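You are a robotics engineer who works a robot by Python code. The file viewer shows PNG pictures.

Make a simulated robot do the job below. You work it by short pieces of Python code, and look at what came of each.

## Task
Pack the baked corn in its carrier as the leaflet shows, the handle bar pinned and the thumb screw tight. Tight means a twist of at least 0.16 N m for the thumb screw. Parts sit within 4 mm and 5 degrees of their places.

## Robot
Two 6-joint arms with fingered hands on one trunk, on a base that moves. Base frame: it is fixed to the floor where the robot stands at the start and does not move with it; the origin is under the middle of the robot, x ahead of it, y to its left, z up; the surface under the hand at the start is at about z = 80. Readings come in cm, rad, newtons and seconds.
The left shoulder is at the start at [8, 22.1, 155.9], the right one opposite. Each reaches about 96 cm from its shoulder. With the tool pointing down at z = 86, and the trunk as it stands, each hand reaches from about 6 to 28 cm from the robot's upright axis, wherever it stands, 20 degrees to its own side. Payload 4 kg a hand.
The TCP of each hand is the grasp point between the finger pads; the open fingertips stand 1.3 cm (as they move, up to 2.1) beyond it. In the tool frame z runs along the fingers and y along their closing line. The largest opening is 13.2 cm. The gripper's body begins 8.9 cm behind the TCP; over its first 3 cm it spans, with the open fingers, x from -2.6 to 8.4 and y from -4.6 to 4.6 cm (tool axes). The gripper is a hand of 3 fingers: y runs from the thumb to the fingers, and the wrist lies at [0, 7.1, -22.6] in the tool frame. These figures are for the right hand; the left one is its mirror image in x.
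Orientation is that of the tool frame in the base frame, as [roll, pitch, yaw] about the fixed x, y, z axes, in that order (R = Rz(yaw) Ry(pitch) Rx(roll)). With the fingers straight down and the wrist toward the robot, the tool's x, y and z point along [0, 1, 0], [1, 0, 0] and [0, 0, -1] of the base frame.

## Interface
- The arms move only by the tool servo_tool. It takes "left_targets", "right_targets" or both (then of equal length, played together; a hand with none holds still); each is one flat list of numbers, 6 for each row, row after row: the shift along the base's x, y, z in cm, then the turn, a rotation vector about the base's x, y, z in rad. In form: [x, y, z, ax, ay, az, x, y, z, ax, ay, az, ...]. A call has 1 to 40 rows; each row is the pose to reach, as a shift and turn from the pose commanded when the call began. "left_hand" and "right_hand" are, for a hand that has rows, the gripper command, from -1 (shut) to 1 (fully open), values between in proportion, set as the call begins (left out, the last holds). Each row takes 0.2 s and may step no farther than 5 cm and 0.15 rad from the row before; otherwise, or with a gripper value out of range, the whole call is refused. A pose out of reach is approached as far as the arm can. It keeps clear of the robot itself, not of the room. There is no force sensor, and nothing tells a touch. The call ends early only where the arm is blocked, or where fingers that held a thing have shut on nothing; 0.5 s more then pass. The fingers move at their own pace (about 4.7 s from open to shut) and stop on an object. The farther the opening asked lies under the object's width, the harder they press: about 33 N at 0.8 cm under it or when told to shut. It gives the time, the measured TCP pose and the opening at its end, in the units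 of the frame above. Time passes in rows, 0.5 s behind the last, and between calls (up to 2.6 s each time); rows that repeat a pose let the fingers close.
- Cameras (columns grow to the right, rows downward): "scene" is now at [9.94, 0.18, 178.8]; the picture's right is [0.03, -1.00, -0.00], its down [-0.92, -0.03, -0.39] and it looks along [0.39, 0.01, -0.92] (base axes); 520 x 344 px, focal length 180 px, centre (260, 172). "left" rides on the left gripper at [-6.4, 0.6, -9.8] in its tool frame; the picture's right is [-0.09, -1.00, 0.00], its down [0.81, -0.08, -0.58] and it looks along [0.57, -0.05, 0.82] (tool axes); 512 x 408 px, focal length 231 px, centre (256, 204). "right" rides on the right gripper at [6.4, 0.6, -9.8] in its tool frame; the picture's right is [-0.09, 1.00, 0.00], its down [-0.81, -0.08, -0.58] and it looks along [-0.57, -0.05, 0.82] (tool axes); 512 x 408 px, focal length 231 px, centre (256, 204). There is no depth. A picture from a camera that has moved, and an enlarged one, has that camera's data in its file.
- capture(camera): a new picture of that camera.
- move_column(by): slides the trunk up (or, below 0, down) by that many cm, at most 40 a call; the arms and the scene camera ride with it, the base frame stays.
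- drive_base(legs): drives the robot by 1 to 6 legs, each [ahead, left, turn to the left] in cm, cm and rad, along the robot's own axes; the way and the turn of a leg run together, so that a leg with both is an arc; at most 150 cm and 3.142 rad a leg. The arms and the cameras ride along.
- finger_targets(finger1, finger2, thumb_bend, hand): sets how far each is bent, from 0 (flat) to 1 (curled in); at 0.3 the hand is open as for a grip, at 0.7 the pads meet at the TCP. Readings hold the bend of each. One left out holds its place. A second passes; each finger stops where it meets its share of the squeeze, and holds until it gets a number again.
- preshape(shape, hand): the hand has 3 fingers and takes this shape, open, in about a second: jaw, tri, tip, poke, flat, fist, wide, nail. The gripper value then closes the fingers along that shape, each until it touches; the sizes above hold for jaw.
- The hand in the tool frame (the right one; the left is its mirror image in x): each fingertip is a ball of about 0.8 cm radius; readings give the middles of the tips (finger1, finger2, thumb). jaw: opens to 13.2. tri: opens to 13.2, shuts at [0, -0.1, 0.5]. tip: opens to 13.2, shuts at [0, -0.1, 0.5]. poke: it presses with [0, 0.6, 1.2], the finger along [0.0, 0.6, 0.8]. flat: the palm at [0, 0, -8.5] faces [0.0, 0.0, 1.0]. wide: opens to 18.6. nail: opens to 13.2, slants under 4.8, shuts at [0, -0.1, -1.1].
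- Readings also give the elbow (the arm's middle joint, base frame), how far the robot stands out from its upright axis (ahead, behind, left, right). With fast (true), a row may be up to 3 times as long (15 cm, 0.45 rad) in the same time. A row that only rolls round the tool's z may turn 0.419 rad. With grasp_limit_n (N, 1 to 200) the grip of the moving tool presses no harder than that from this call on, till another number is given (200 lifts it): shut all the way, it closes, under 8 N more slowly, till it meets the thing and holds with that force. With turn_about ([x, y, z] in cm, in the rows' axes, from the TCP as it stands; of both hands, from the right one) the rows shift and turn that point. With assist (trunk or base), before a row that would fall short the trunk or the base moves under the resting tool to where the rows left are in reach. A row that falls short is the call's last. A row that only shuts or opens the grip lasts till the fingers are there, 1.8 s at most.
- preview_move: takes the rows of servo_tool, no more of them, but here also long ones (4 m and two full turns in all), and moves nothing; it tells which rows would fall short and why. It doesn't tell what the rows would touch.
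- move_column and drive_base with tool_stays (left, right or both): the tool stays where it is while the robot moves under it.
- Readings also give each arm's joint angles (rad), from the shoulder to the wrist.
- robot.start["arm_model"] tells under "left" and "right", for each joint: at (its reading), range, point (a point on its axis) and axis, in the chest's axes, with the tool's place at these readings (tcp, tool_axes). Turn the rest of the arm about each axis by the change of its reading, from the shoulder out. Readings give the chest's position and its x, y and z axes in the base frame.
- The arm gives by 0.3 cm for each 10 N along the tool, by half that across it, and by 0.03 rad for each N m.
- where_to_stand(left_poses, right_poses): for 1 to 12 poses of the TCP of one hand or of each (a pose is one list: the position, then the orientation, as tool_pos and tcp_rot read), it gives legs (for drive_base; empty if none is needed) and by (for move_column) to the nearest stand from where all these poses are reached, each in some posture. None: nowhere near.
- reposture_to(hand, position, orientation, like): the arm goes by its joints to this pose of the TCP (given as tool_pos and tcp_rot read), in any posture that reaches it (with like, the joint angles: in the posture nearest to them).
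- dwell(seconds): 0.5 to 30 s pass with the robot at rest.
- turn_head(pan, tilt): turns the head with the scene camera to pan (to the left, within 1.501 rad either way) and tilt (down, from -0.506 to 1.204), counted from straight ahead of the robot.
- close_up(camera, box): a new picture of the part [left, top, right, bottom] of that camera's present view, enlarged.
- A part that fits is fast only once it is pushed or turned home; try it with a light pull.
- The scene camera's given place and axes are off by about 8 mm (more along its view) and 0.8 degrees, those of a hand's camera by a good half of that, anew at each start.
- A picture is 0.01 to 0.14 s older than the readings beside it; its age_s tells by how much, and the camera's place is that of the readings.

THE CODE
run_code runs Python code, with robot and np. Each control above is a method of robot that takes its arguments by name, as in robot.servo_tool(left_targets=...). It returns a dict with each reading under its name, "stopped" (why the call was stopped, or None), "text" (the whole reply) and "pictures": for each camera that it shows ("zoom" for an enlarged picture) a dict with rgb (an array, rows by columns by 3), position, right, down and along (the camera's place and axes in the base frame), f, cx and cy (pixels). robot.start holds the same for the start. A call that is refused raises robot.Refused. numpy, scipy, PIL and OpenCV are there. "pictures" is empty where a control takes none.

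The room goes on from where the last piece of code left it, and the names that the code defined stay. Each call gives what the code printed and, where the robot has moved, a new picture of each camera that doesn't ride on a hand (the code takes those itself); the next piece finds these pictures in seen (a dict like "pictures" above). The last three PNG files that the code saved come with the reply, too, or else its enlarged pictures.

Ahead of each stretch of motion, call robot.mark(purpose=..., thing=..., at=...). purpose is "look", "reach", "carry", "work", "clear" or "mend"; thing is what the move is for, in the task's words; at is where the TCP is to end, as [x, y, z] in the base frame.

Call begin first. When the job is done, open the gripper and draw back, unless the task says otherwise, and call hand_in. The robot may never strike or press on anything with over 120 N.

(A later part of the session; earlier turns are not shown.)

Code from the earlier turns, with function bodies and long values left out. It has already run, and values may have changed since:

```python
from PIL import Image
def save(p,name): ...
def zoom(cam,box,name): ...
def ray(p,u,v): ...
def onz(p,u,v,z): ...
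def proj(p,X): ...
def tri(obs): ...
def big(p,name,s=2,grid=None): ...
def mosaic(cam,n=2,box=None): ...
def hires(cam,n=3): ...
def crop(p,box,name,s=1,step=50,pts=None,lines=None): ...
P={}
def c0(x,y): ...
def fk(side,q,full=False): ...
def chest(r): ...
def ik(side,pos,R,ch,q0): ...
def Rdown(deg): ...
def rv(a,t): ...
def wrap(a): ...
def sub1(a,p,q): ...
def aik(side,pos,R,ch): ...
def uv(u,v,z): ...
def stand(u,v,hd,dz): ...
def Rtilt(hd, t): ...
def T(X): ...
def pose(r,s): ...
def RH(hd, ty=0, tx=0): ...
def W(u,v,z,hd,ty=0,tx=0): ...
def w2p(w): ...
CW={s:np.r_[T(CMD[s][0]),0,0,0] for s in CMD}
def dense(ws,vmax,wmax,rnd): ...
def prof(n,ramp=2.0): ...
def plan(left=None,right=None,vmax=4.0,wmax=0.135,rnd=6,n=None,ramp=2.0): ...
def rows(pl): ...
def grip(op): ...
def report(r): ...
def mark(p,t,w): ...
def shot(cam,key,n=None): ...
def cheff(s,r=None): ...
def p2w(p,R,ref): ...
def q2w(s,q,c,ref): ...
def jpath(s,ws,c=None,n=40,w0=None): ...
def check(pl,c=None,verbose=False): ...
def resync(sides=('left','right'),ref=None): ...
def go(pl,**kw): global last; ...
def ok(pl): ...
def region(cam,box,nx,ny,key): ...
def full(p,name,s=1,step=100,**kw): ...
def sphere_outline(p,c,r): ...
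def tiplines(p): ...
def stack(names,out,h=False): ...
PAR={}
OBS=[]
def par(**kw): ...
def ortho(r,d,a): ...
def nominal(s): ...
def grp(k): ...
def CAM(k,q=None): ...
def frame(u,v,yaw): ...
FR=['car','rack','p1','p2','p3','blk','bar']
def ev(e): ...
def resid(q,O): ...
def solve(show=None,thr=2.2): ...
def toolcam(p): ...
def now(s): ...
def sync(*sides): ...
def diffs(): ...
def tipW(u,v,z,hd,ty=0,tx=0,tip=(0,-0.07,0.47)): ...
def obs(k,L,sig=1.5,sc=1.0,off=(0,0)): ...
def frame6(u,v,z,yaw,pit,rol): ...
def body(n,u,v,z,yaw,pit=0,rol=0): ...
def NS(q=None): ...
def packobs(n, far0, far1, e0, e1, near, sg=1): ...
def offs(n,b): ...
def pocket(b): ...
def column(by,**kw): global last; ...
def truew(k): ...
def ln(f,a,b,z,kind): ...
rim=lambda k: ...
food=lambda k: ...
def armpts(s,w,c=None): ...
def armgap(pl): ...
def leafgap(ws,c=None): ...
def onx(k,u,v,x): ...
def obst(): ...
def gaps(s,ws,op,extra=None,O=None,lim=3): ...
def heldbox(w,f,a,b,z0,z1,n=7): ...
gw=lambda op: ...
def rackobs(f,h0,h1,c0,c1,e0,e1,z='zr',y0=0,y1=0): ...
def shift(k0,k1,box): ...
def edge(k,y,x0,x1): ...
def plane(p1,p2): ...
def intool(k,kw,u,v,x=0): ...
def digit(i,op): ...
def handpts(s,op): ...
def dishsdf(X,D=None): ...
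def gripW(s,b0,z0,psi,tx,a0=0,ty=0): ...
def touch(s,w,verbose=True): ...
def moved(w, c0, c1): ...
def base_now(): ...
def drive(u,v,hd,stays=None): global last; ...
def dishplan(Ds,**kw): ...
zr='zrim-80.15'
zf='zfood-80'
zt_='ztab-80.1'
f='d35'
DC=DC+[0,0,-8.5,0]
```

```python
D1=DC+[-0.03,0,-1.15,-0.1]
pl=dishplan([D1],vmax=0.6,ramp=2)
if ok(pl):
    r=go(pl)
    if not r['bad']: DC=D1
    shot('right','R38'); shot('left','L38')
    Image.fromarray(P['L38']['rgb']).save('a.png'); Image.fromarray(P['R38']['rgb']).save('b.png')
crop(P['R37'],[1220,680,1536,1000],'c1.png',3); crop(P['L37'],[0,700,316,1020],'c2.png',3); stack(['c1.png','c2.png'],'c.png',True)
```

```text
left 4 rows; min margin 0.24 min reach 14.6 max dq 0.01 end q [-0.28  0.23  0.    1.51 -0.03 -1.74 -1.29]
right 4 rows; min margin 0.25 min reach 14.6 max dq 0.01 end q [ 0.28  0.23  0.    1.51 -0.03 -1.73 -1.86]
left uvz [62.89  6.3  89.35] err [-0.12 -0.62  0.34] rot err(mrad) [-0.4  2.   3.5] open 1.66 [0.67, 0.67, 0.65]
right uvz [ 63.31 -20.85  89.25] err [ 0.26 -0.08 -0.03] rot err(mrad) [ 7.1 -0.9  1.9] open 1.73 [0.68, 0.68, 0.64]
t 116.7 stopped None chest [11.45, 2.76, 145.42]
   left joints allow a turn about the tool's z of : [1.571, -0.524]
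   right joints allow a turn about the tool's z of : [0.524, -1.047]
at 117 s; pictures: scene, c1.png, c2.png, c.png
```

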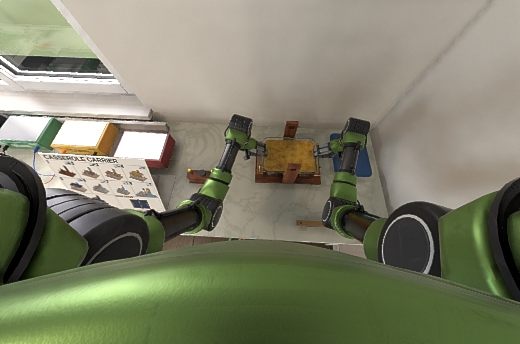

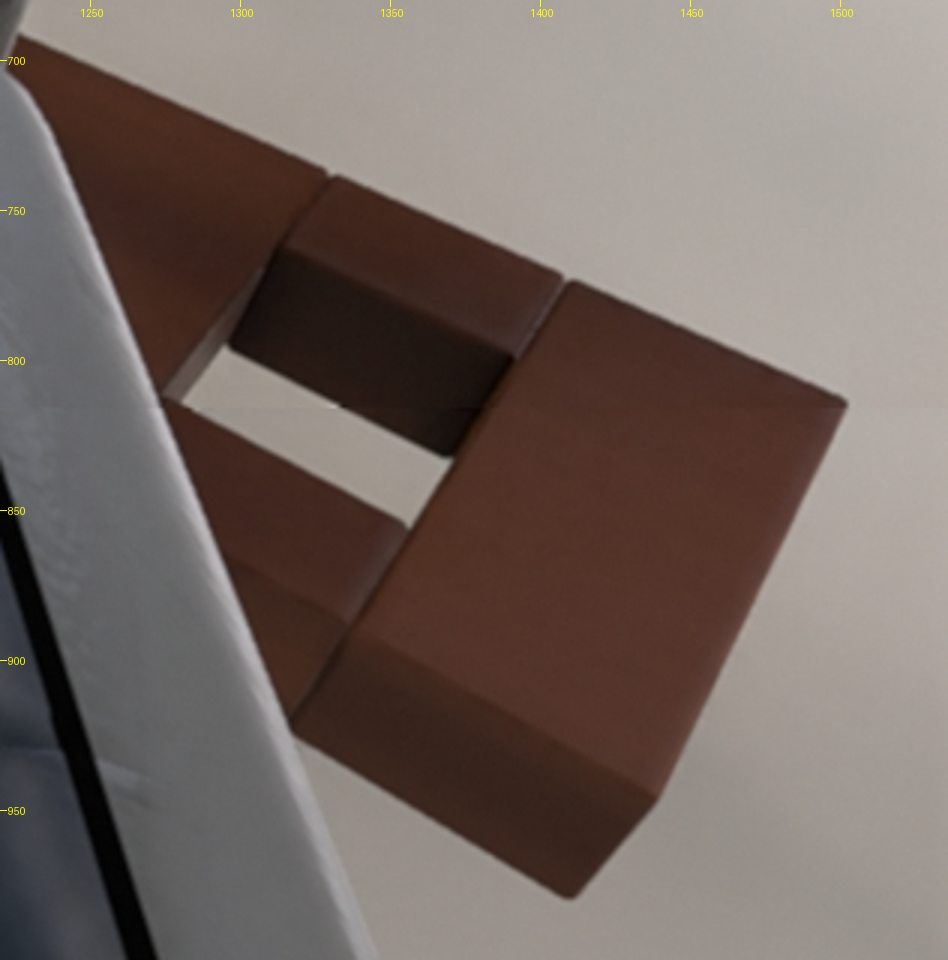

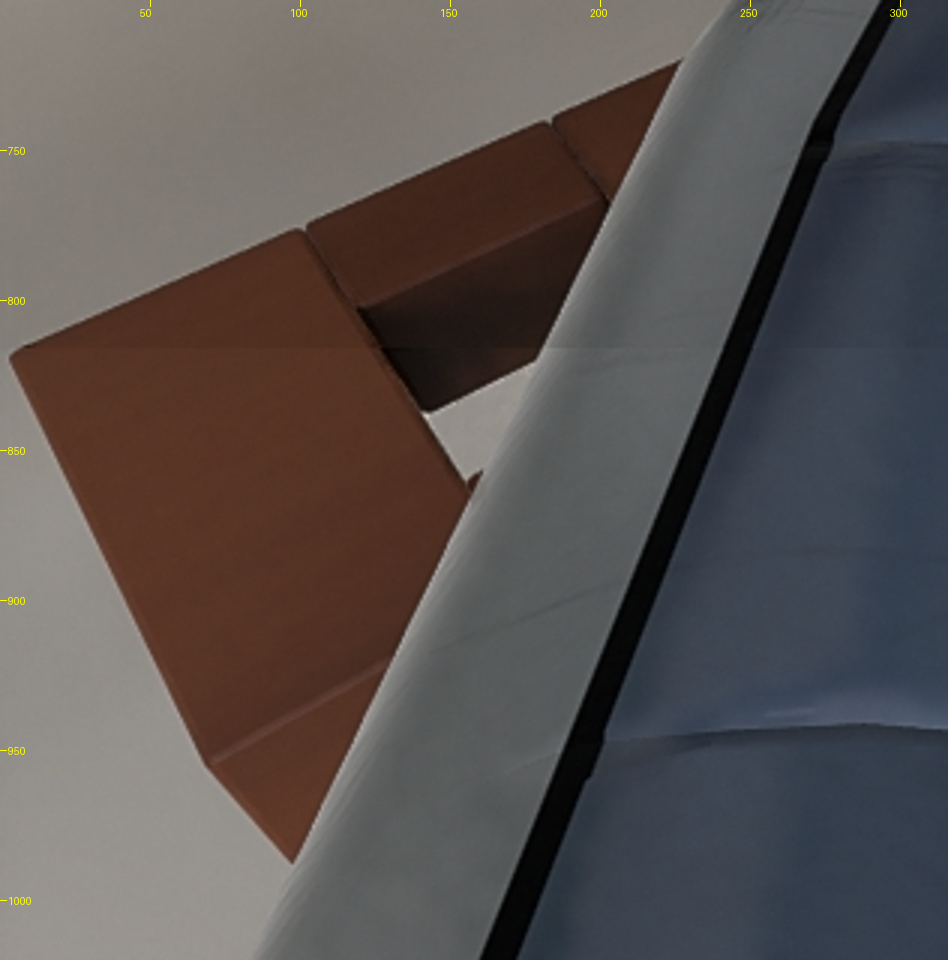

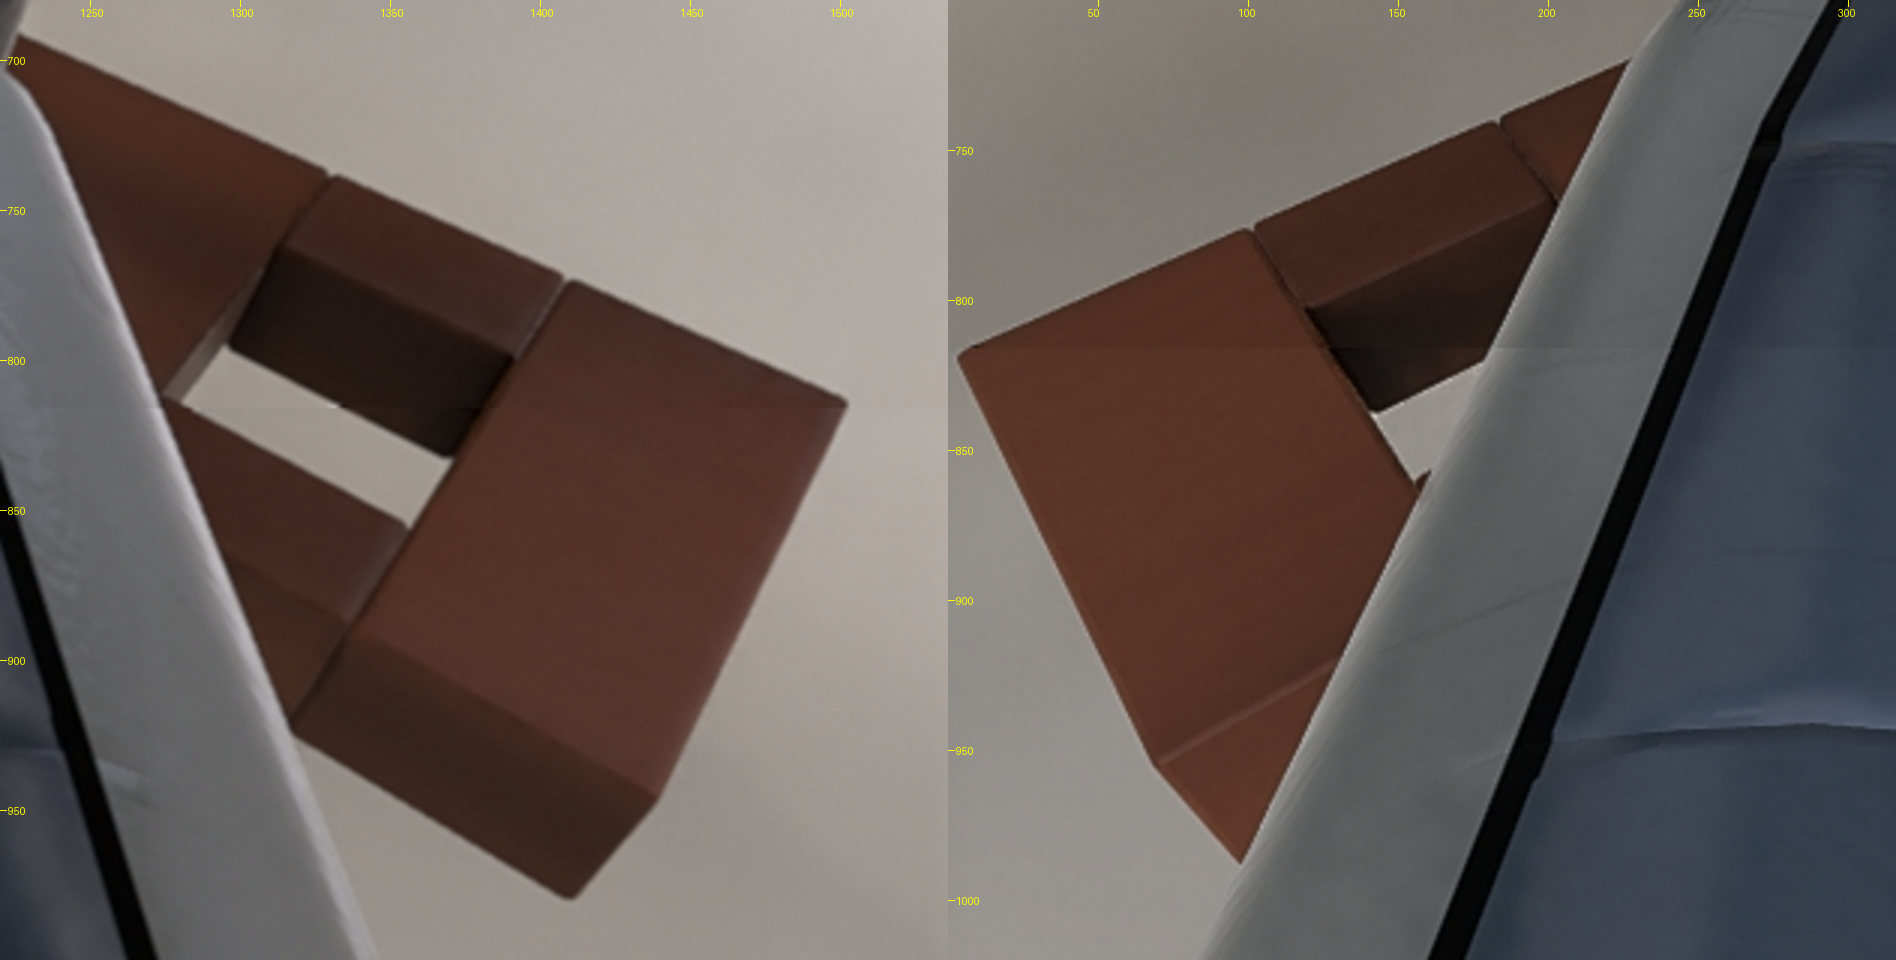

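```python
obs('R37',[('car(Ai,wb,zu)',850,402),('car(Ai,-wb,zu)',657,800),('car(A,-wb,zu)',572,903),('car(Ai,wb,s0)',329,170),('car(Ai,wb,s1)',567,275),('car(Ai,sw,s0)',279,243),('car(Ai,sw,s1)',516,357),('car(Ai,-sw,s1)',411,524),('car(Ai,-sw,s0)',164,393),('car(A,sw,s0)',226,347),('car(A,-wb,s1)',288,728),('car(Ai,-wb,s1)',348,624)],1.5,3,(1220,680))
obs('R37',[('car(-da,-db,zd)',626,132),('car(da,-db,zd)',753,866),('car(A,-B,zb)',551,833),('k28(-ra,-rb,0)',324,29)],2)
obs('L37',[('car(Ai,-wb,zu)',8,356),('car(Ai,wb,zu)',206,766),('car(Ai,-wb,s0)',551,118),('car(Ai,-wb,s1)',304,226),('car(Ai,-sw,s0)',606,200),('car(Ai,-sw,s1)',357,310)],1.5,3,(0,700))
obs('L37',[('car(-da,db,zd)',901,131),('car(da,db,zd)',770,869),('car(A,B,zb)',975,835),('k28(-ra,rb,0)',1215,27)],2)
obs('S37car',[('car(A,wb,zu)',691,282),('car(A,-wb,zu)',855,287),('car(Ai,-wb,zu)',857,324),('car(Ai,sw,s1)',726,358),('car(Ai,-sw,s1)',801,361),('car(Ai,sw,s0)',719,393),('car(Ai,-sw,s0)',792,396),('car(-Ai,wb,zu)',709,866),('car(-Ai,-wb,zu)',892,871),('car(-A,-wb,zu)',895,918),('car(-A,sw,s1)',748,941),('car(-A,-sw,s1)',832,943),('car(-A,sw,s0)',739,966),('car(-A,-sw,s0)',820,968),('car(-da,db,zd)',329,898),('car(-da,-db,zd)',1153,924)],1.5)
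solve('^(car|A|Ai|wb|sw|s0|s1|zu|right_|left_)')
O=obst(); O['dish']=((63.1,-7.35,0.5),[-10,10],[-13.5,13.5],[84.5,88.75])
for m,n in ((1,'L'),(-1,'R')):
    O['tab'+n]=((63.1,-7.35,0.5),[-5.2,5.2],sorted([m*13.0,m*15.6]),[88.9,89.6]); O['rim'+n]=((63.1,-7.35,0.5),[-9,9],sorted([m*12.9,m*13.55]),[88,89.8])
O['lid']=((69.64,-41.83,0),[-13.5,13.5],[-10,10],[80,81]); O['knob']=((69.64,-41.83,60),[-1.6,1.6],[-1.6,1.6],[81,83.4]); O['rack']=((63.1,-7.35,0.5),[-8.4,8.4],[-16,16],[83,84.6])
print(truew('L38'),truew('R38'),CW)
```

```text
rms 0.5496239741622128
  big S2parts p1(-pw,-plen,zp) [ 2.95 -6.63]
  big S13parts dish(-Ta,Tb,ztab-.1) [-3.62  4.42]
  big R28 car(-Ai,-wb,zb) [-5.12 -0.47]
  big L30 (dish(Da,Db,zrim-.15),dish(Da,-Db,zrim-.15)) [-4.41  0.  ]
  big L34 (d34(Fa,Fb,zfood-80),d34(Fa,-Fb,zfood-80)) [-9.18  0.  ]
  big L35 (d35(Fa,Fb,zfood-80),d35(Fa,-Fb,zfood-80)) [-9.12  0.  ]
left_t0=0.08(0.03); left_r0=0.0049(0.0013); left_t1=-0.14(0.04); left_r1=-0.0002(0.0011); left_t2=0.07(0.05); left_r2=-0.0043(0.0009); left_f=0.0014(0.0015); right_t0=0.09(0.02); right_r0=-0.0003(0.0009); right_t1=-0.27(0.03); right_r1=0.0031(0.0009); right_t2=-0.40(0.05); right_r2=0.0050(0.0008); right_f=0.0001(0.0013); car_u=63.10(0.02); car_v=-7.35(0.02); car_y=0.47(0.04); A=11.80(0.02); Ai=10.29(0.01); wb=2.78(0.01); zu=100.51(0.06); sw=1.31(0.01); s0=96.53(0.06); s1=98.47(0.06)
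[  62.63    6.22   89.32 -104.34    0.2    38.22] [ 63.33 -20.85  89.31  75.61   0.16  38.65] {'left': array([  63.01,    6.93,   89.01, -104.41,    0.  ,   38.  ]), 'right': array([ 63.06, -20.77,  89.28,  75.59,   0.  ,  38.3 ])}
at 117 s; pictures: none, as the robot has not moved
```

```python
for op in (5.5,6.0,6.6,7.2):
    print(op)
    for s,w in (('left',[62.7,6.25,89.3,-104.4,0,38.2]),('right',[63.3,-20.85,89.3,75.6,0,38.6])):
        w=np.array(w); sv=CW[s].copy(); CW[s]=w; gaps(s,[w+[0,0,z,0,0,0] for z in (0,1,2,3,4,5,6)],op,O=O,lim=1.5); CW[s]=sv
```

```text
5.5
left gaps {'tabL': (-0.27, 4, [0.0, -3.6, 0.4]), 'rack': (1.24, 1, [0.0, -3.6, 0.4])}
right gaps {'tabR': (-0.39, 4, [0.0, -3.6, 0.4]), 'rack': (1.22, 1, [0.0, -3.6, 0.4])}
6.0
left gaps {'rack': (1.12, 1, [0.0, -3.9, 0.4]), 'tabL': (-0.07, 4, [0.0, -3.9, 0.4])}
right gaps {'tabR': (-0.19, 4, [0.0, -3.9, 0.4]), 'rack': (1.08, 1, [0.0, -3.9, 0.4])}
6.6
left gaps {'rack': (1.01, 1, [0.0, -4.2, 0.4]), 'tabL': (0.16, 4, [0.0, -4.2, 0.4])}
right gaps {'rack': (0.95, 1, [0.0, -4.2, 0.4]), 'tabR': (0.04, 4, [0.0, -4.2, 0.4])}
7.2
left gaps {'rack': (0.93, 1, [0.0, -4.5, 0.4]), 'tabL': (0.4, 5, [0.0, -4.5, 0.4])}
right gaps {'rack': (0.86, 1, [0.0, -4.5, 0.4]), 'tabR': (0.28, 5, [0.0, -4.5, 0.4])}
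at 117 s; pictures: none, as the robot has not moved
```

```python
l0=CW['left']+[0,-0.25,0.1,0,0,0]; r0=CW['right']+[0,0.25,0.05,0,0,0]
sv=dict(CW); CW['left']=l0; CW['right']=r0
p2=plan(left=[l0+[0,1.0,2.5,0,0,0],l0+[0,2.0,6,0,0,0],np.array([62,18,98,-104.4,0,38.])],
        right=[r0+[0,-1.0,2.5,0,0,0],r0+[0,-2.0,6,0,0,0],np.array([66,-32,96.5,60,0,19.]),np.array([69.64,-41.83,90,45,0,0.])],vmax=3.2,wmax=0.11)
for s in p2: gaps(s,p2[s],7.2,O=O,lim=2.5)
CW.update(sv)
pl={s:np.vstack([[w]*9,p2[s]]) for s,w in (('left',l0),('right',r0))}
print(np.round(p2['right'],1))
print(ok(pl))
```

```text
left gaps {'dish': (1.98, 1, [1.2, 4.4, 0.5]), 'tabL': (1.76, 3, [0.0, -4.5, 0.4]), 'rimL': (2.31, 1, [1.2, 4.4, 0.5]), 'rack': (1.17, 1, [0.0, -4.5, 0.4])}
right gaps {'dish': (2.15, 1, [0.0, -4.5, 0.4]), 'tabR': (0.86, 2, [0.0, -4.5, 0.4]), 'rimR': (2.47, 1, [0.0, -4.5, 0.4]), 'rack': (1.04, 1, [0.0, -4.5, 0.4])}
[[ 63.1 -20.8  90.   75.6   0.   38.3]
 [ 63.1 -21.6  92.1  75.6   0.   38.3]
 [ 63.3 -23.   94.7  74.5   0.   37. ]
 [ 64.  -25.4  95.6  70.8   0.   32.4]
 [ 64.7 -27.7  96.   67.1   0.   27.8]
 [ 65.4 -30.   95.9  63.4   0.   23.2]
 [ 66.2 -32.3  95.5  59.7   0.   18.6]
 [ 67.  -34.6  94.6  56.    0.   13.9]
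 [ 67.9 -37.   93.2  52.3   0.    9.3]
 [ 68.8 -39.4  91.6  48.7   0.    4.6]
 [ 69.4 -41.2  90.4  45.9   0.    1.2]
 [ 69.6 -41.8  90.   45.    0.    0. ]]
left 21 rows; min margin 0.01 min reach 14.5 max dq 0.04 end q [-0.03  0.2   0.    1.81 -0.03 -2.   -1.55]
right 21 rows; min margin 0.12 min reach 5.6 max dq 0.15 end q [ 0.34  0.58  0.    1.01 -0.69 -1.7  -1.43]
True
at 117 s; pictures: scene
```

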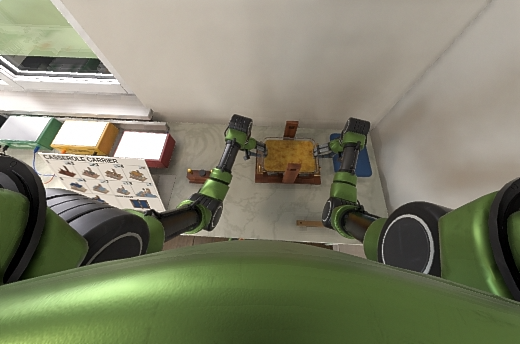

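```python
sv=dict(CW); CW['left']=l0; CW['right']=r0
p2=plan(left=[l0+[0,1.0,2.5,0,0,0],l0+[0,2.0,6,0,0,0],np.array([63.5,18,96,-104.4,0,38.])],
        right=[r0+[0,-1.0,2.5,0,0,0],r0+[0,-2.0,6,0,0,0],np.array([66,-32,96,60,0,19.]),np.array([69.64,-41.83,89.5,45,0,0.])],vmax=3.2,wmax=0.11)
for s in p2: gaps(s,p2[s],7.2,O=O,lim=2.5)
CW.update(sv)
pl={s:np.vstack([[w]*10,p2[s]]) for s,w in (('left',l0),('right',r0))}
if ok(pl):
    mark('clear','baked corn dish',pl['right'][12])
    p1={s:pl[s][:8] for s in pl}
    r=go(p1,left_hand=grip(7.2),right_hand=grip(7.2))
    if not r['bad'] and min(r['left_opening'],r['right_opening'])>6.4:
        mark('reach','lid',p2['right'][-1]); r=go(p2)
        shot('right','R39'); shot('left','L39'); region('scene',[240,100,36],4,4,'S39car')
        Image.fromarray(P['L39']['rgb']).save('a.png'); Image.fromarray(P['R39']['rgb']).save('b.png'); Image.fromarray(P['S39car']['rgb']).save('c.png')
```

```text
left gaps {'dish': (1.98, 1, [1.2, 4.4, 0.5]), 'tabL': (1.77, 3, [0.0, -4.5, 0.4]), 'rimL': (2.31, 1, [1.2, 4.4, 0.5]), 'rack': (1.16, 1, [0.0, -4.5, 0.4])}
right gaps {'dish': (2.15, 1, [0.0, -4.5, 0.4]), 'tabR': (0.86, 2, [0.0, -4.5, 0.4]), 'rimR': (2.47, 1, [0.0, -4.5, 0.4]), 'rack': (1.04, 1, [0.0, -4.5, 0.4])}
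left 22 rows; min margin 0.08 min reach 14.5 max dq 0.04 end q [-0.03  0.22  0.    1.71 -0.03 -1.93 -1.55]
right 22 rows; min margin 0.13 min reach 5.3 max dq 0.15 end q [ 0.34  0.58  0.    0.99 -0.69 -1.69 -1.42]
left uvz [62.68  6.55 89.26] err [-0.33 -0.13  0.15] rot err(mrad) [6.6 3.1 1.5] open 7.15 [0.48, 0.48, 0.48]
right uvz [ 63.23 -20.51  89.2 ] err [ 0.18  0.01 -0.13] rot err(mrad) [-2.9 -1.  -1.1] open 7.11 [0.48, 0.48, 0.48]
t 119.3 stopped None chest [11.32, 2.71, 145.37]
   left joints allow a turn about the tool's z of : [1.571, -0.524]
   right joints allow a turn about the tool's z of : [0.524, -1.047]
left uvz [63.27 17.78 96.17] err [-0.23 -0.22  0.17] rot err(mrad) [6.6 3.1 1.3] open 7.15 [0.48, 0.48, 0.48]
right uvz [ 69.81 -41.99  89.47] err [ 0.17 -0.16 -0.03] rot err(mrad) [-5.5 -0.3  5.8] open 7.11 [0.48, 0.48, 0.48]
t 122.3 stopped None chest [11.36, 2.69, 145.37]
   left joints allow a turn about the tool's z of : [1.571, 0.0]
   right joints allow a turn about the tool's z of : [0.873, -1.396]
at 122 s; pictures: scene, a.png, b.png
```

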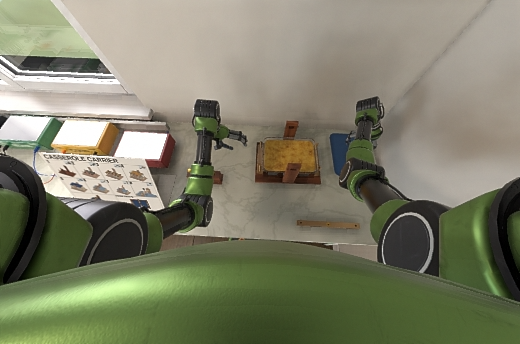

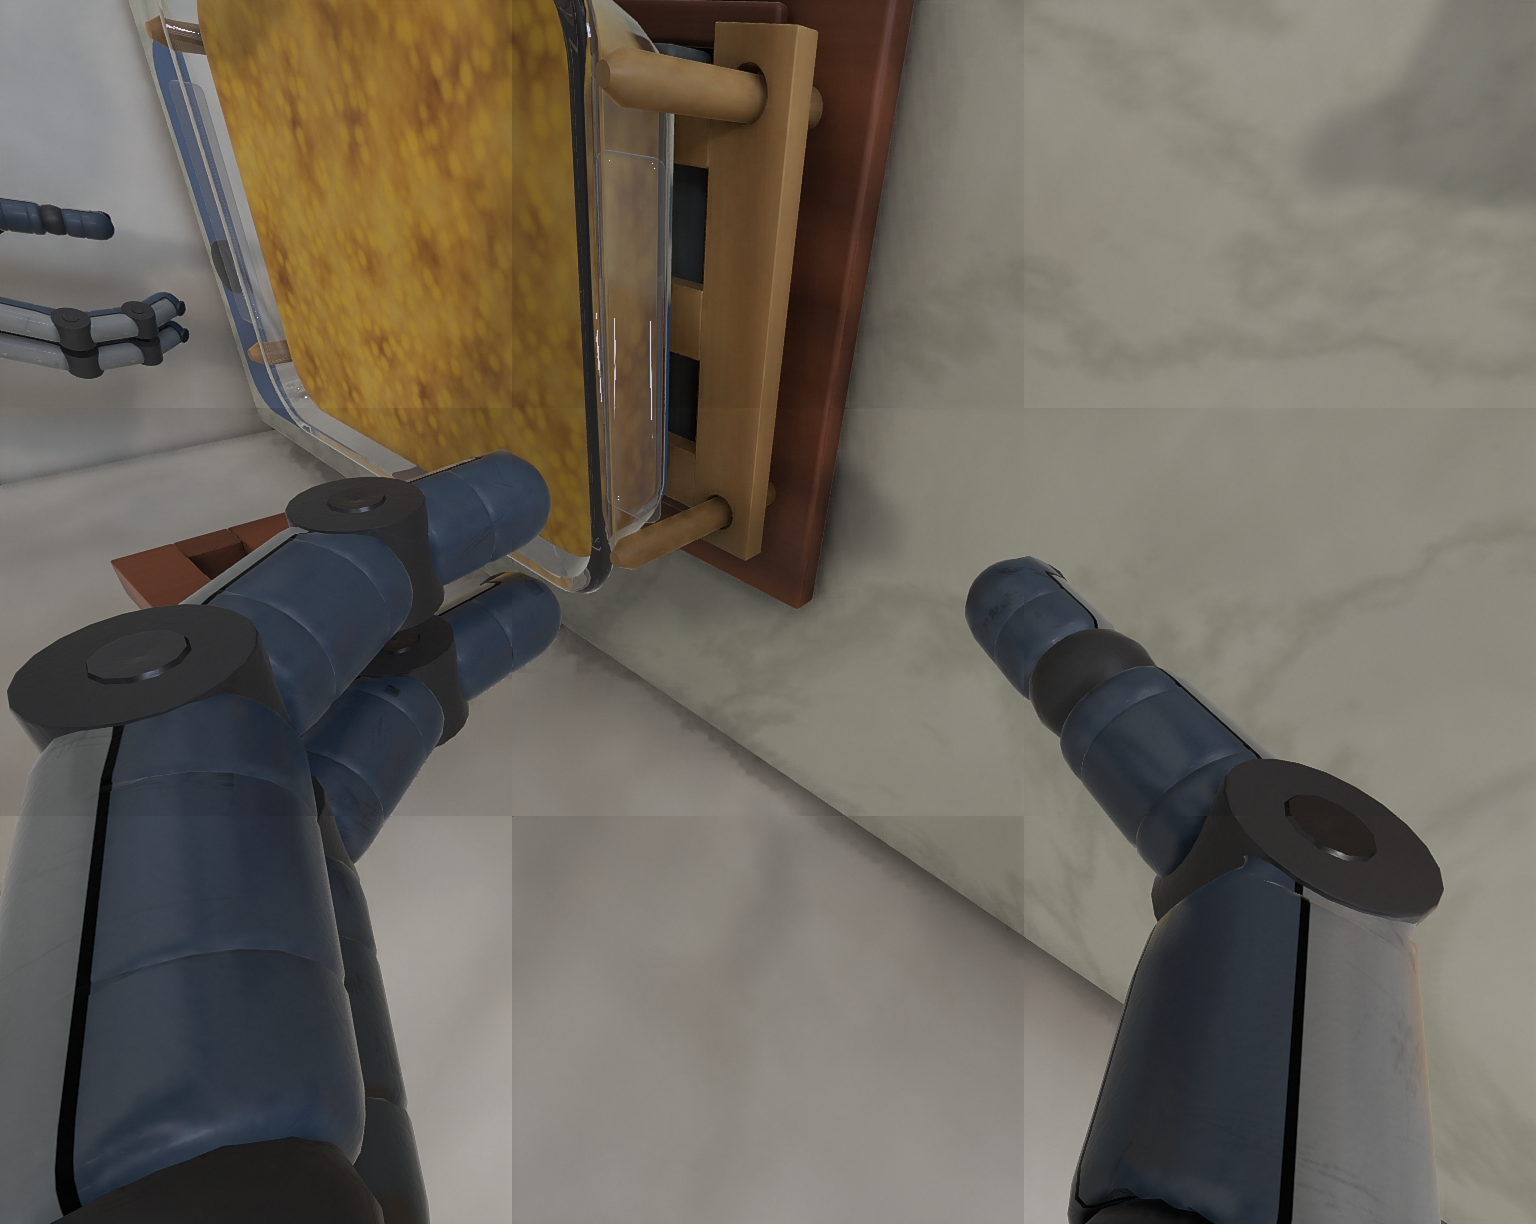

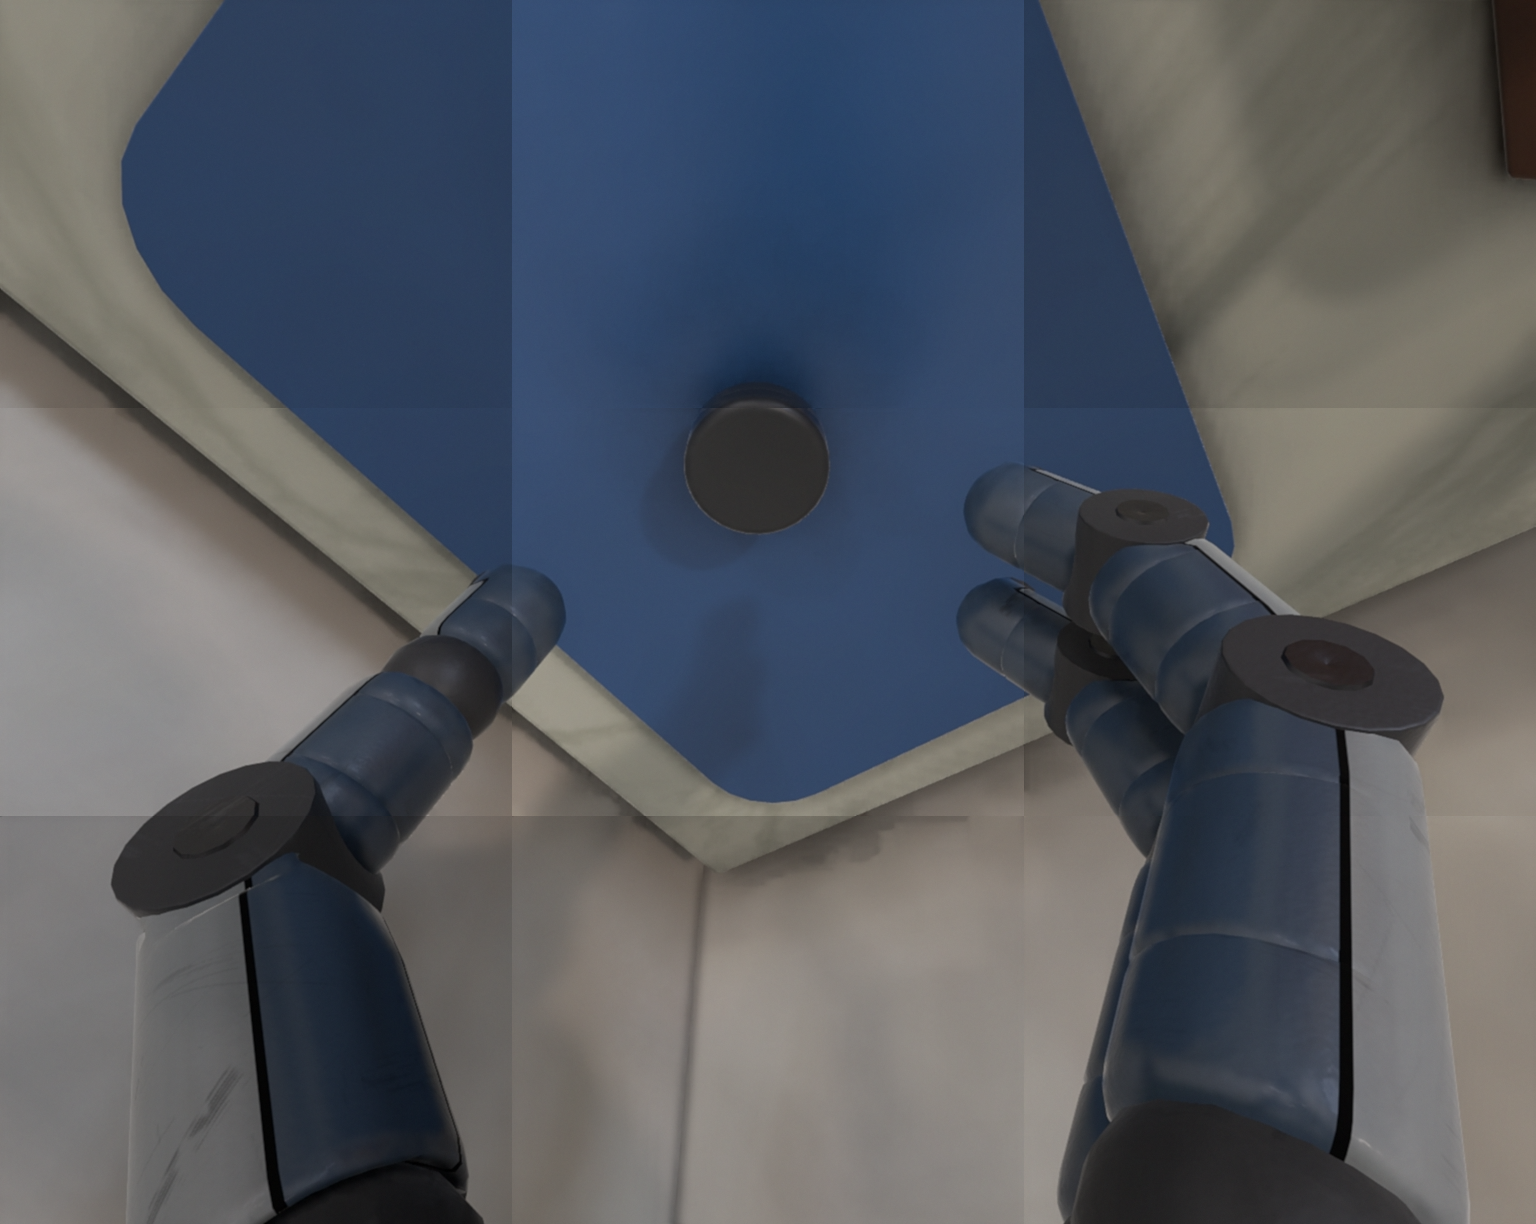

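```python
full(P['S39car'],'c.png',0.8)
print(list(P.keys()))
# find the pictures that see the knob from the side
for k,p in P.items():
    try:
        c=CAM(k); X=uv(69.64,-41.83,82.5); d=X-c['position']
        if d@c['along']<1: continue
        q=proj(c,X); H_,W_=p['rgb'].shape[:2]
        if 0<q[0]<W_ and 0<q[1]<H_: print(k,np.round(q),'px/cm %.1f'%(c['f']/(d@c['along'])),'elev %.0f'%np.degrees(np.arcsin(-d[2]/np.linalg.norm(d))))
    except Exception as e: print(k,e)
```

```text
['S0', 'R0', 'L0', 'S1', 'L1', 'R1', 'S2', 'L2', 'R2', 'S2leaf', 'S2car', 'S2parts', 'TL', 'TR', 'L3', 'R3', 'L4', 'R4', 'R5', 'L5', 'S5car', 'R6', 'R7', 'R8', 'R9', 'S9car', 'R10', 'L11', 'R11', 'L12', 'R13', 'S13parts', 'R14', 'S14car', 'R15', 'R16', 'S16car', 'R17', 'R18', 'R19', 'R20', 'R20z', 'S20h', 'R21', 'R22', 'R23', 'R24', 'R25', 'S25car', 'R26', 'S26car', 'R27', 'R28', 'S28car', 'R28z', 'L30', 'R30', 'S30', 'L31', 'R31', 'L32', 'R32', 'L33', 'R33', 'L34', 'R34', 'S34car', 'L35', 'R35', 'S35car', 'S36car', 'R36', 'S37car', 'R37', 'L37', 'R38', 'L38', 'R39', 'L39', 'S39car']
S0 [1447.  668.] px/cm 6.8 elev 52
R0 [764. 984.] px/cm 16.2 elev 27
S1 [1447.  668.] px/cm 6.8 elev 52
R1 [772. 957.] px/cm 16.8 elev 27
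S2 [1447.  668.] px/cm 6.8 elev 52
S2car [1525.  718.] px/cm 25.9 elev 52
TL 'rgb'
TR 'rgb'
R5 [229. 596.] px/cm 25.7 elev 34
S5car [1524.  718.] px/cm 25.9 elev 52
R6 [465. 742.] px/cm 32.9 elev 34
R7 [421. 853.] px/cm 38.3 elev 26
L30 [ 69. 145.] px/cm 11.9 elev 12
S30 [1413.  602.] px/cm 7.5 elev 50
L34 [462. 297.] px/cm 13.0 elev 30
L35 [421. 299.] px/cm 13.5 elev 27
S36car [1534.  751.] px/cm 24.7 elev 54
L37 [228. 316.] px/cm 16.1 elev 16
L38 [210. 323.] px/cm 16.4 elev 15
R39 [760. 449.] px/cm 38.9 elev 68
L39 [239. 264.] px/cm 13.5 elev 18
S39car [1601.  760.] px/cm 26.6 elev 51
at 122 s; pictures: c.png
```

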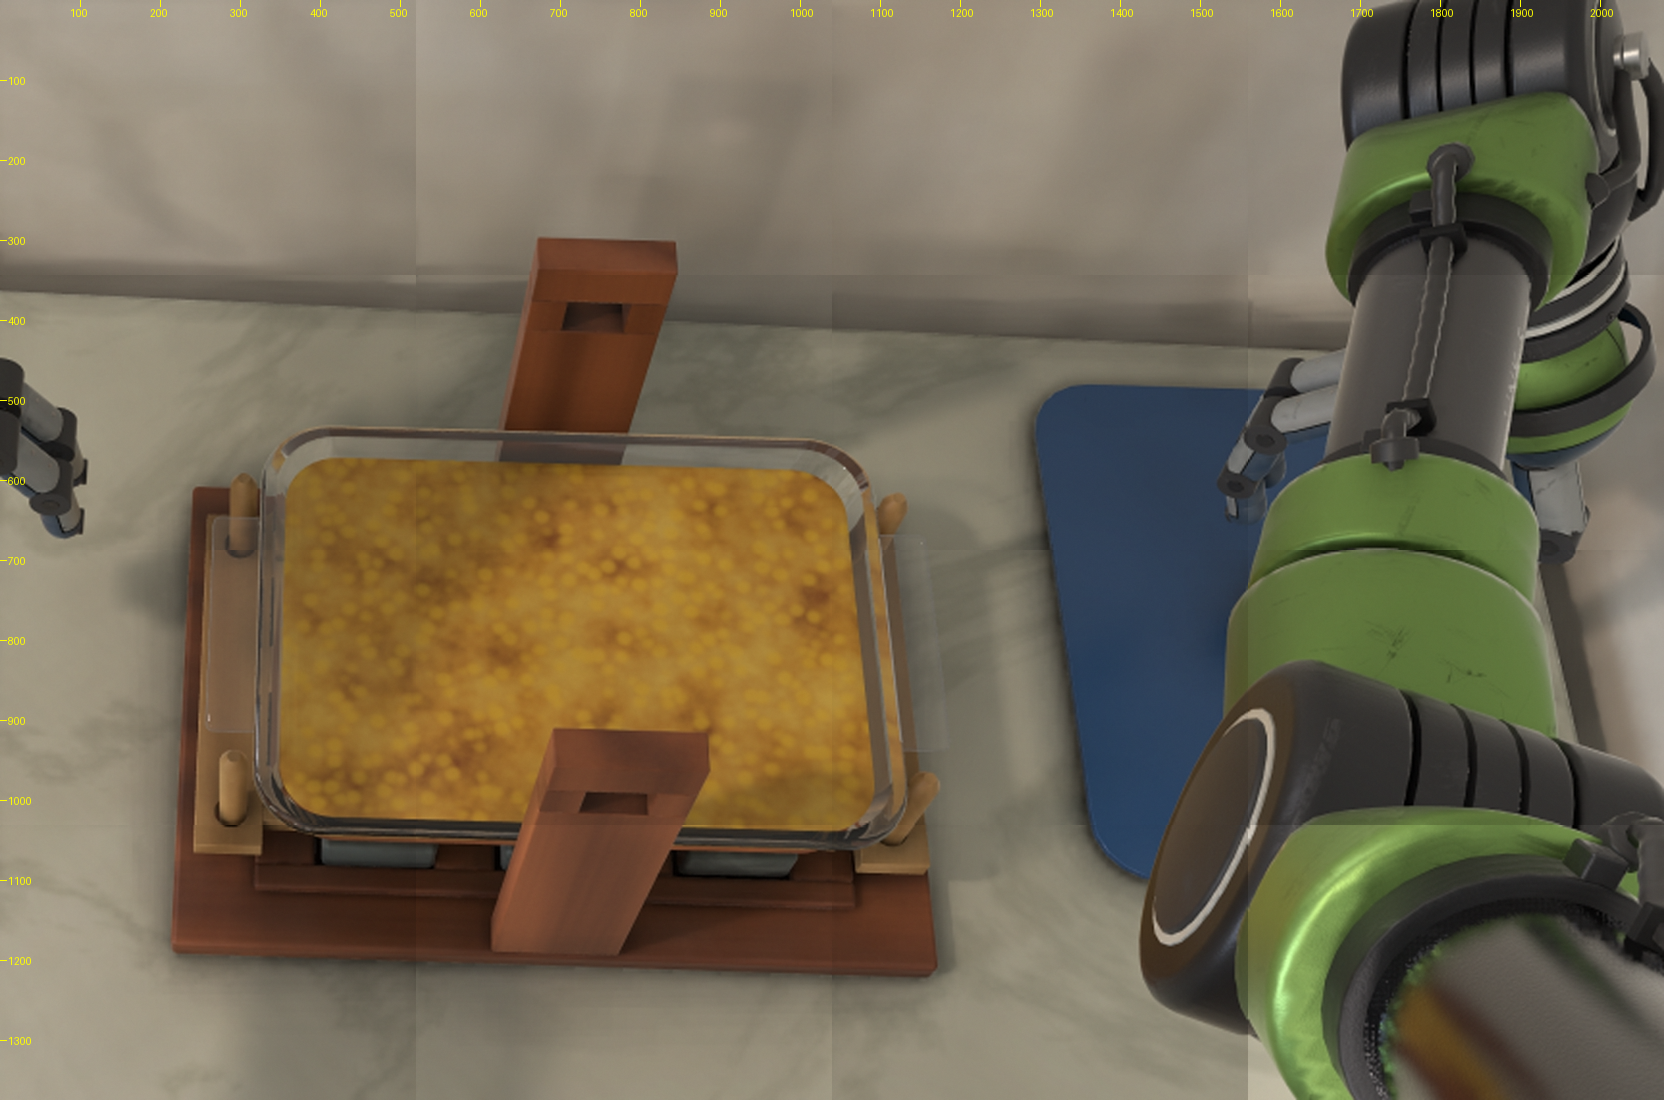

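```python
body('d39',63.1,-7.35,84.55,0.5,(0,0.3),(0,0.3)); f='d39'
obs('S39car',[(ln(f,'Da','Db',zr,'F'),335,426),(ln(f,'Da','Db',zr,'F'),800,439),(ln(f,'Da','Db',zr,'N'),340,839,4),(ln(f,'Da','Db',zr,'N'),830,849,4),(ln(f,'Da','Db',zr,'R'),906,780),(ln(f,'Da','Db',zr,'L'),253,760),
  (ln(f,'Fa','Fb',zf,'F'),340,458),(ln(f,'Fa','Fb',zf,'F'),790,470),(ln(f,'Fa','Fb',zf,'R'),870,750),(ln(f,'Fa','Fb',zf,'L'),278,750),('d39(-Ta,Tb,%s)'%zt_,205,731),('d39(-Ta,-Tb,%s)'%zt_,950,751,3),('d39(Ta,Tb,%s)'%zt_,212,517),
  ('car(-da,db,zd)',233,756),('car(-da,-db,zd)',928,777.5),('car(da,db,zd)',244,478),('car(da,-db,zd)',897,496),('car(-Ai,wb,zu)',553,728),('car(-Ai,-wb,zu)',708,733),('car(A,wb,zu)',538,237),('car(A,-wb,zu)',676,241)],2,0.8)
obs('L39',[('car(-da,db,zd)',603,76),('car(da,db,zd)',615,559),('car(A,B,zb)',797,609),('k28(-ra,rb,0)',797,25),('k28(ra,rb,0)',745,560),('car(da,-db,zd)',250,351),('d39(-Ta,Tb,%s)'%zt_,665,156,3),(ln(f,'Da','Db',zr,'F'),550,582,3),(ln(f,'Fa','Fb',zf,'F'),400,456,3),(ln(f,'Fa','Fb',zf,'R'),225,140,3)],2)
if 'lid' not in FR: FR.append('lid')
par(lid_y=0.0,La=(10.0,0.5),Lb=(13.5,0.5),zlid=(80.9,0.5))
g='lid'
obs('R39',[(ln(g,'Lb','La','zlid','N'),224,0),(ln(g,'Lb','La','zlid','N'),140,120),(ln(g,'Lb','La','zlid','R'),200,328),(ln(g,'Lb','La','zlid','R'),700,772),(ln(g,'Lb','La','zlid','F'),830,787),(ln(g,'Lb','La','zlid','F'),1025,696),(ln(g,'Lb','La','zlid','L'),1039,0),(ln(g,'Lb','La','zlid','L'),1225,498),('lid(0,0,zknob)',757,465,3),('car(A,-B,zb)',1510,179,3)],1.5)
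obs('S39car',[(ln(g,'Lb','La','zlid','F'),1090,384),(ln(g,'Lb','La','zlid','F'),1260,389),(ln(g,'Lb','La','zlid','L'),1039,450),(ln(g,'Lb','La','zlid','L'),1089,800)],2,0.8)
solve('^(d39|car|lid|La|Lb|zlid|zknob|zrim)'); print(truew('R39'))
crop(P['R7'],[270,730,570,980],'c1.png',3); crop(P['L30'],[0,70,150,220],'c2.png',5); crop(P['R1'],[690,880,860,1030],'c3.png',5); stack(['c1.png','c2.png','c3.png'],'c.png',True)
for n in ('c1','c2','c3'): os.remove(n+'.png')
```

```text
rms 0.5868746784093448
  big S13parts dish(-Ta,Tb,ztab-.1) [-3.71  4.85]
  big R28 car(-Ai,-wb,zb) [-5.34 -0.58]
  big L34 (d34(Fa,Fb,zfood-80),d34(Fa,-Fb,zfood-80)) [-9.17  0.  ]
  big L35 (d35(Fa,Fb,zfood-80),d35(Fa,-Fb,zfood-80)) [-9.11  0.  ]
  big R39 car(A,-B,zb) [24.44  5.25]
car_u=63.11(0.02); car_v=-7.35(0.02); car_y=0.45(0.04); lid_u=69.61(0.06); lid_v=-41.75(0.08); zknob=83.50(0.10); zrim=85.18(0.07); d39_u=63.05(0.06); d39_v=-7.33(0.05); d39_z=84.61(0.09); d39_y=0.52(0.18); d39_p=-0.24(0.26); d39_r=-0.35(0.23); lid_y=0.44(0.17); La=9.76(0.06); Lb=13.30(0.08); zlid=81.35(0.13)
[ 69.73 -41.7   89.66  45.22  -0.02  -0.07]
Traceback (most recent call last):
  File "code85", line 13, in <module>
    for n in ('c1','c2','c3'): os.remove(n+'.png')
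                               ^^
NameError: name 'os' is not defined. Did you forget to import 'os'?
at 122 s; pictures: c1.png, c2.png, c3.png
```

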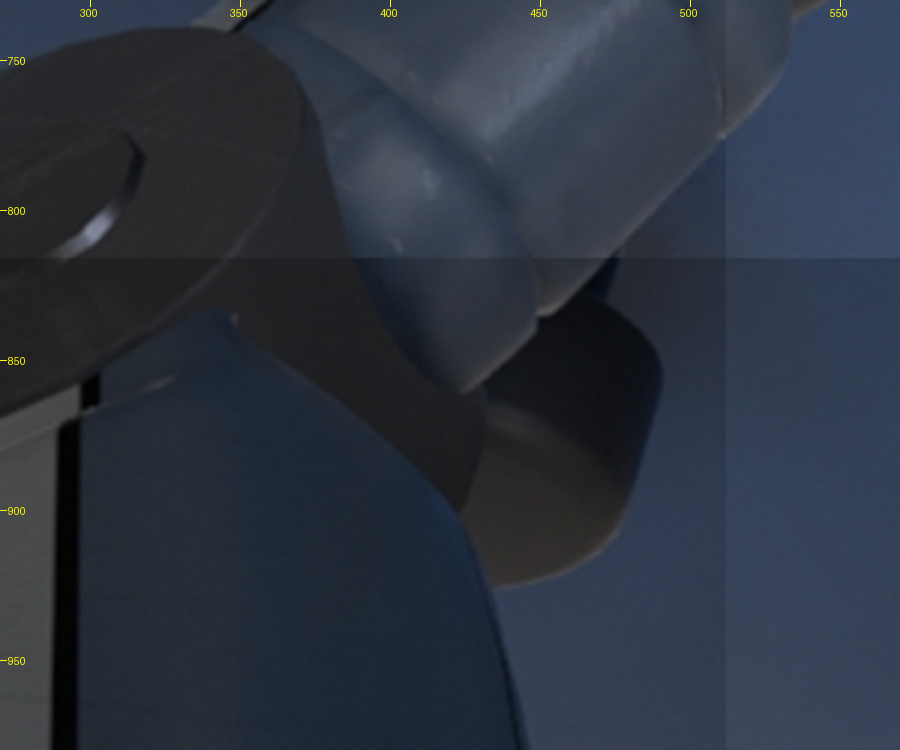

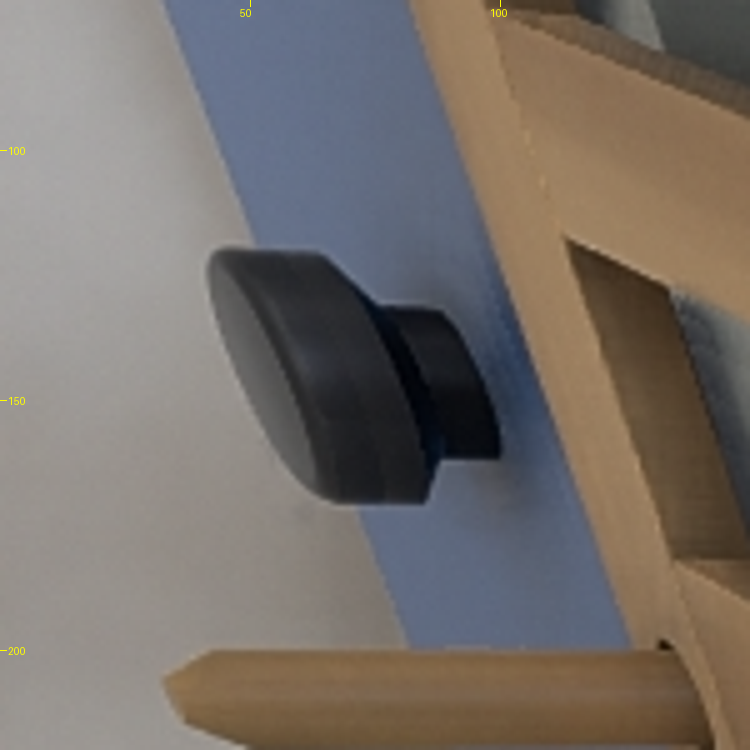

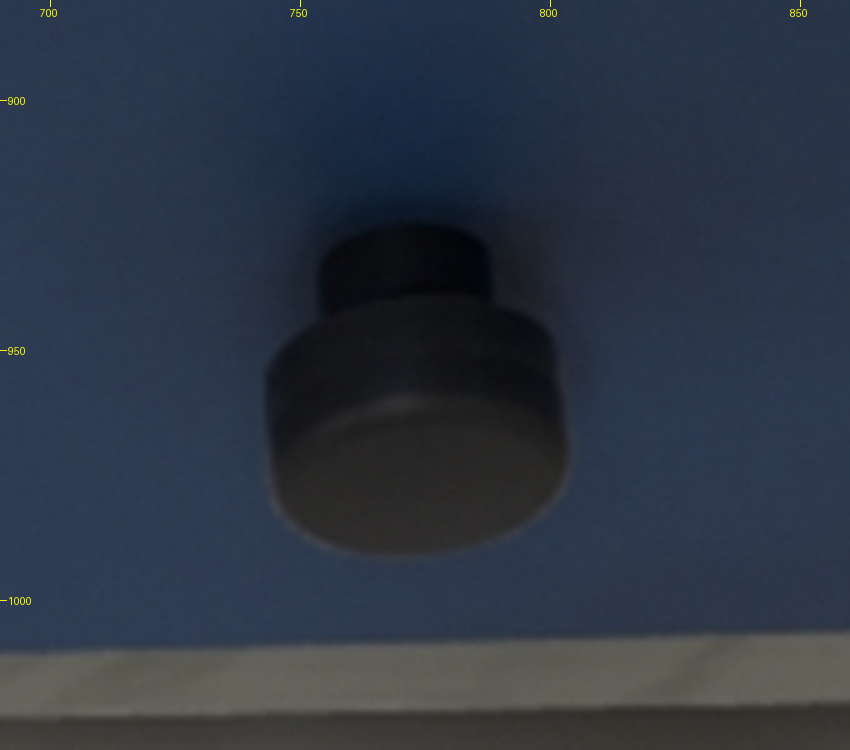

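```python
OBS[:]=[o for o in OBS if not(o[0]=='R39' and o[1].startswith('car('))]
obs('R1',[(ln(g,'Lb','La','zlid','F'),0,652),(ln(g,'Lb','La','zlid','F'),850,632)],1.5,5,(690,880))
obs('L30',[(ln(g,'Lb','La','zlid','R'),163,0),(ln(g,'Lb','La','zlid','R'),410,645)],1.0,5,(0,70))
solve('^(lid|La|Lb|zlid|zknob|zrim)'); print(truew('R39'))
def zat(k,px,py,c,r):
    o,d=ray(CAM(k),px,py); c=uv(c[0],c[1],0)[:2]; h=d[:2]/np.linalg.norm(d[:2]); t=((c-o[:2])@h-r)/np.linalg.norm(d[:2]); return o[2]+t*d[2]
c=(PAR['lid_u'],PAR['lid_v'])
print('neck base',zat('R1',690+405/5,880+222/5,c,1.03),'head bottom',zat('R1',690+412/5,880+296/5,c,1.75),'head top near',zat('R1',690+420/5,880+400/5,c,1.75),'head top far',zat('R1',690+420/5,880+556/5,c,-1.72))
def circ(f,a,b,z,r,n=24): return [f(a+r*np.cos(t),b+r*np.sin(t),z) for t in np.linspace(0,2*np.pi,n+1)]
fl=NS()['lid']; zk=PAR['zknob']
Ls=[circ(fl,0,0,zk,1.75),circ(fl,0,0,zk-1.25,1.75),circ(fl,0,0,PAR['zlid'],1.03)]
crop(P['L30'] if 0 else CAM('L30'),[0,70,150,220],'/tmp/c2.png',5,lines=Ls); crop(CAM('R1'),[690,880,860,1030],'/tmp/c3.png',5,lines=Ls); crop(CAM('R39'),[650,340,870,560],'/tmp/c1.png',3,lines=Ls); stack(['/tmp/c1.png','/tmp/c2.png','/tmp/c3.png'],'c.png',True)
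```

```text
rms 3.680959368113559
  big S2parts p1(-pw,-plen,zp) [ 2.87 -6.73]
  big S13parts dish(-Ta,Tb,ztab-.1) [-3.74  4.87]
  big R28 car(-Ai,-wb,zb) [-5.17 -0.54]
  big L30 (dish(Da,Db,zrim-.15),dish(Da,-Db,zrim-.15)) [-4.61  0.  ]
  big L34 (d34(Fa,Fb,zfood-80),d34(Fa,-Fb,zfood-80)) [-9.08  0.  ]
  big L35 (d35(Fa,Fb,zfood-80),d35(Fa,-Fb,zfood-80)) [-9.04  0.  ]
  big R1 (lid(Lb,La,zlid),lid(Lb,-La,zlid)) [206.12   0.  ]
  big R1 (lid(Lb,La,zlid),lid(Lb,-La,zlid)) [60.32  0.  ]
lid_u=69.62(0.06); lid_v=-41.92(0.08); zknob=83.43(0.10); zrim=85.20(0.07); lid_y=0.19(0.18); La=9.82(0.06); Lb=13.38(0.08); zlid=80.97(0.11)
[ 69.7  -41.82  89.42  45.14  -0.03  -0.18]
neck base 81.11866174300076 head bottom 82.42202098338663 head top near 83.63951643702175 head top far 83.76318362521776
at 122 s; pictures: c2.png, c3.png, c1.png
```

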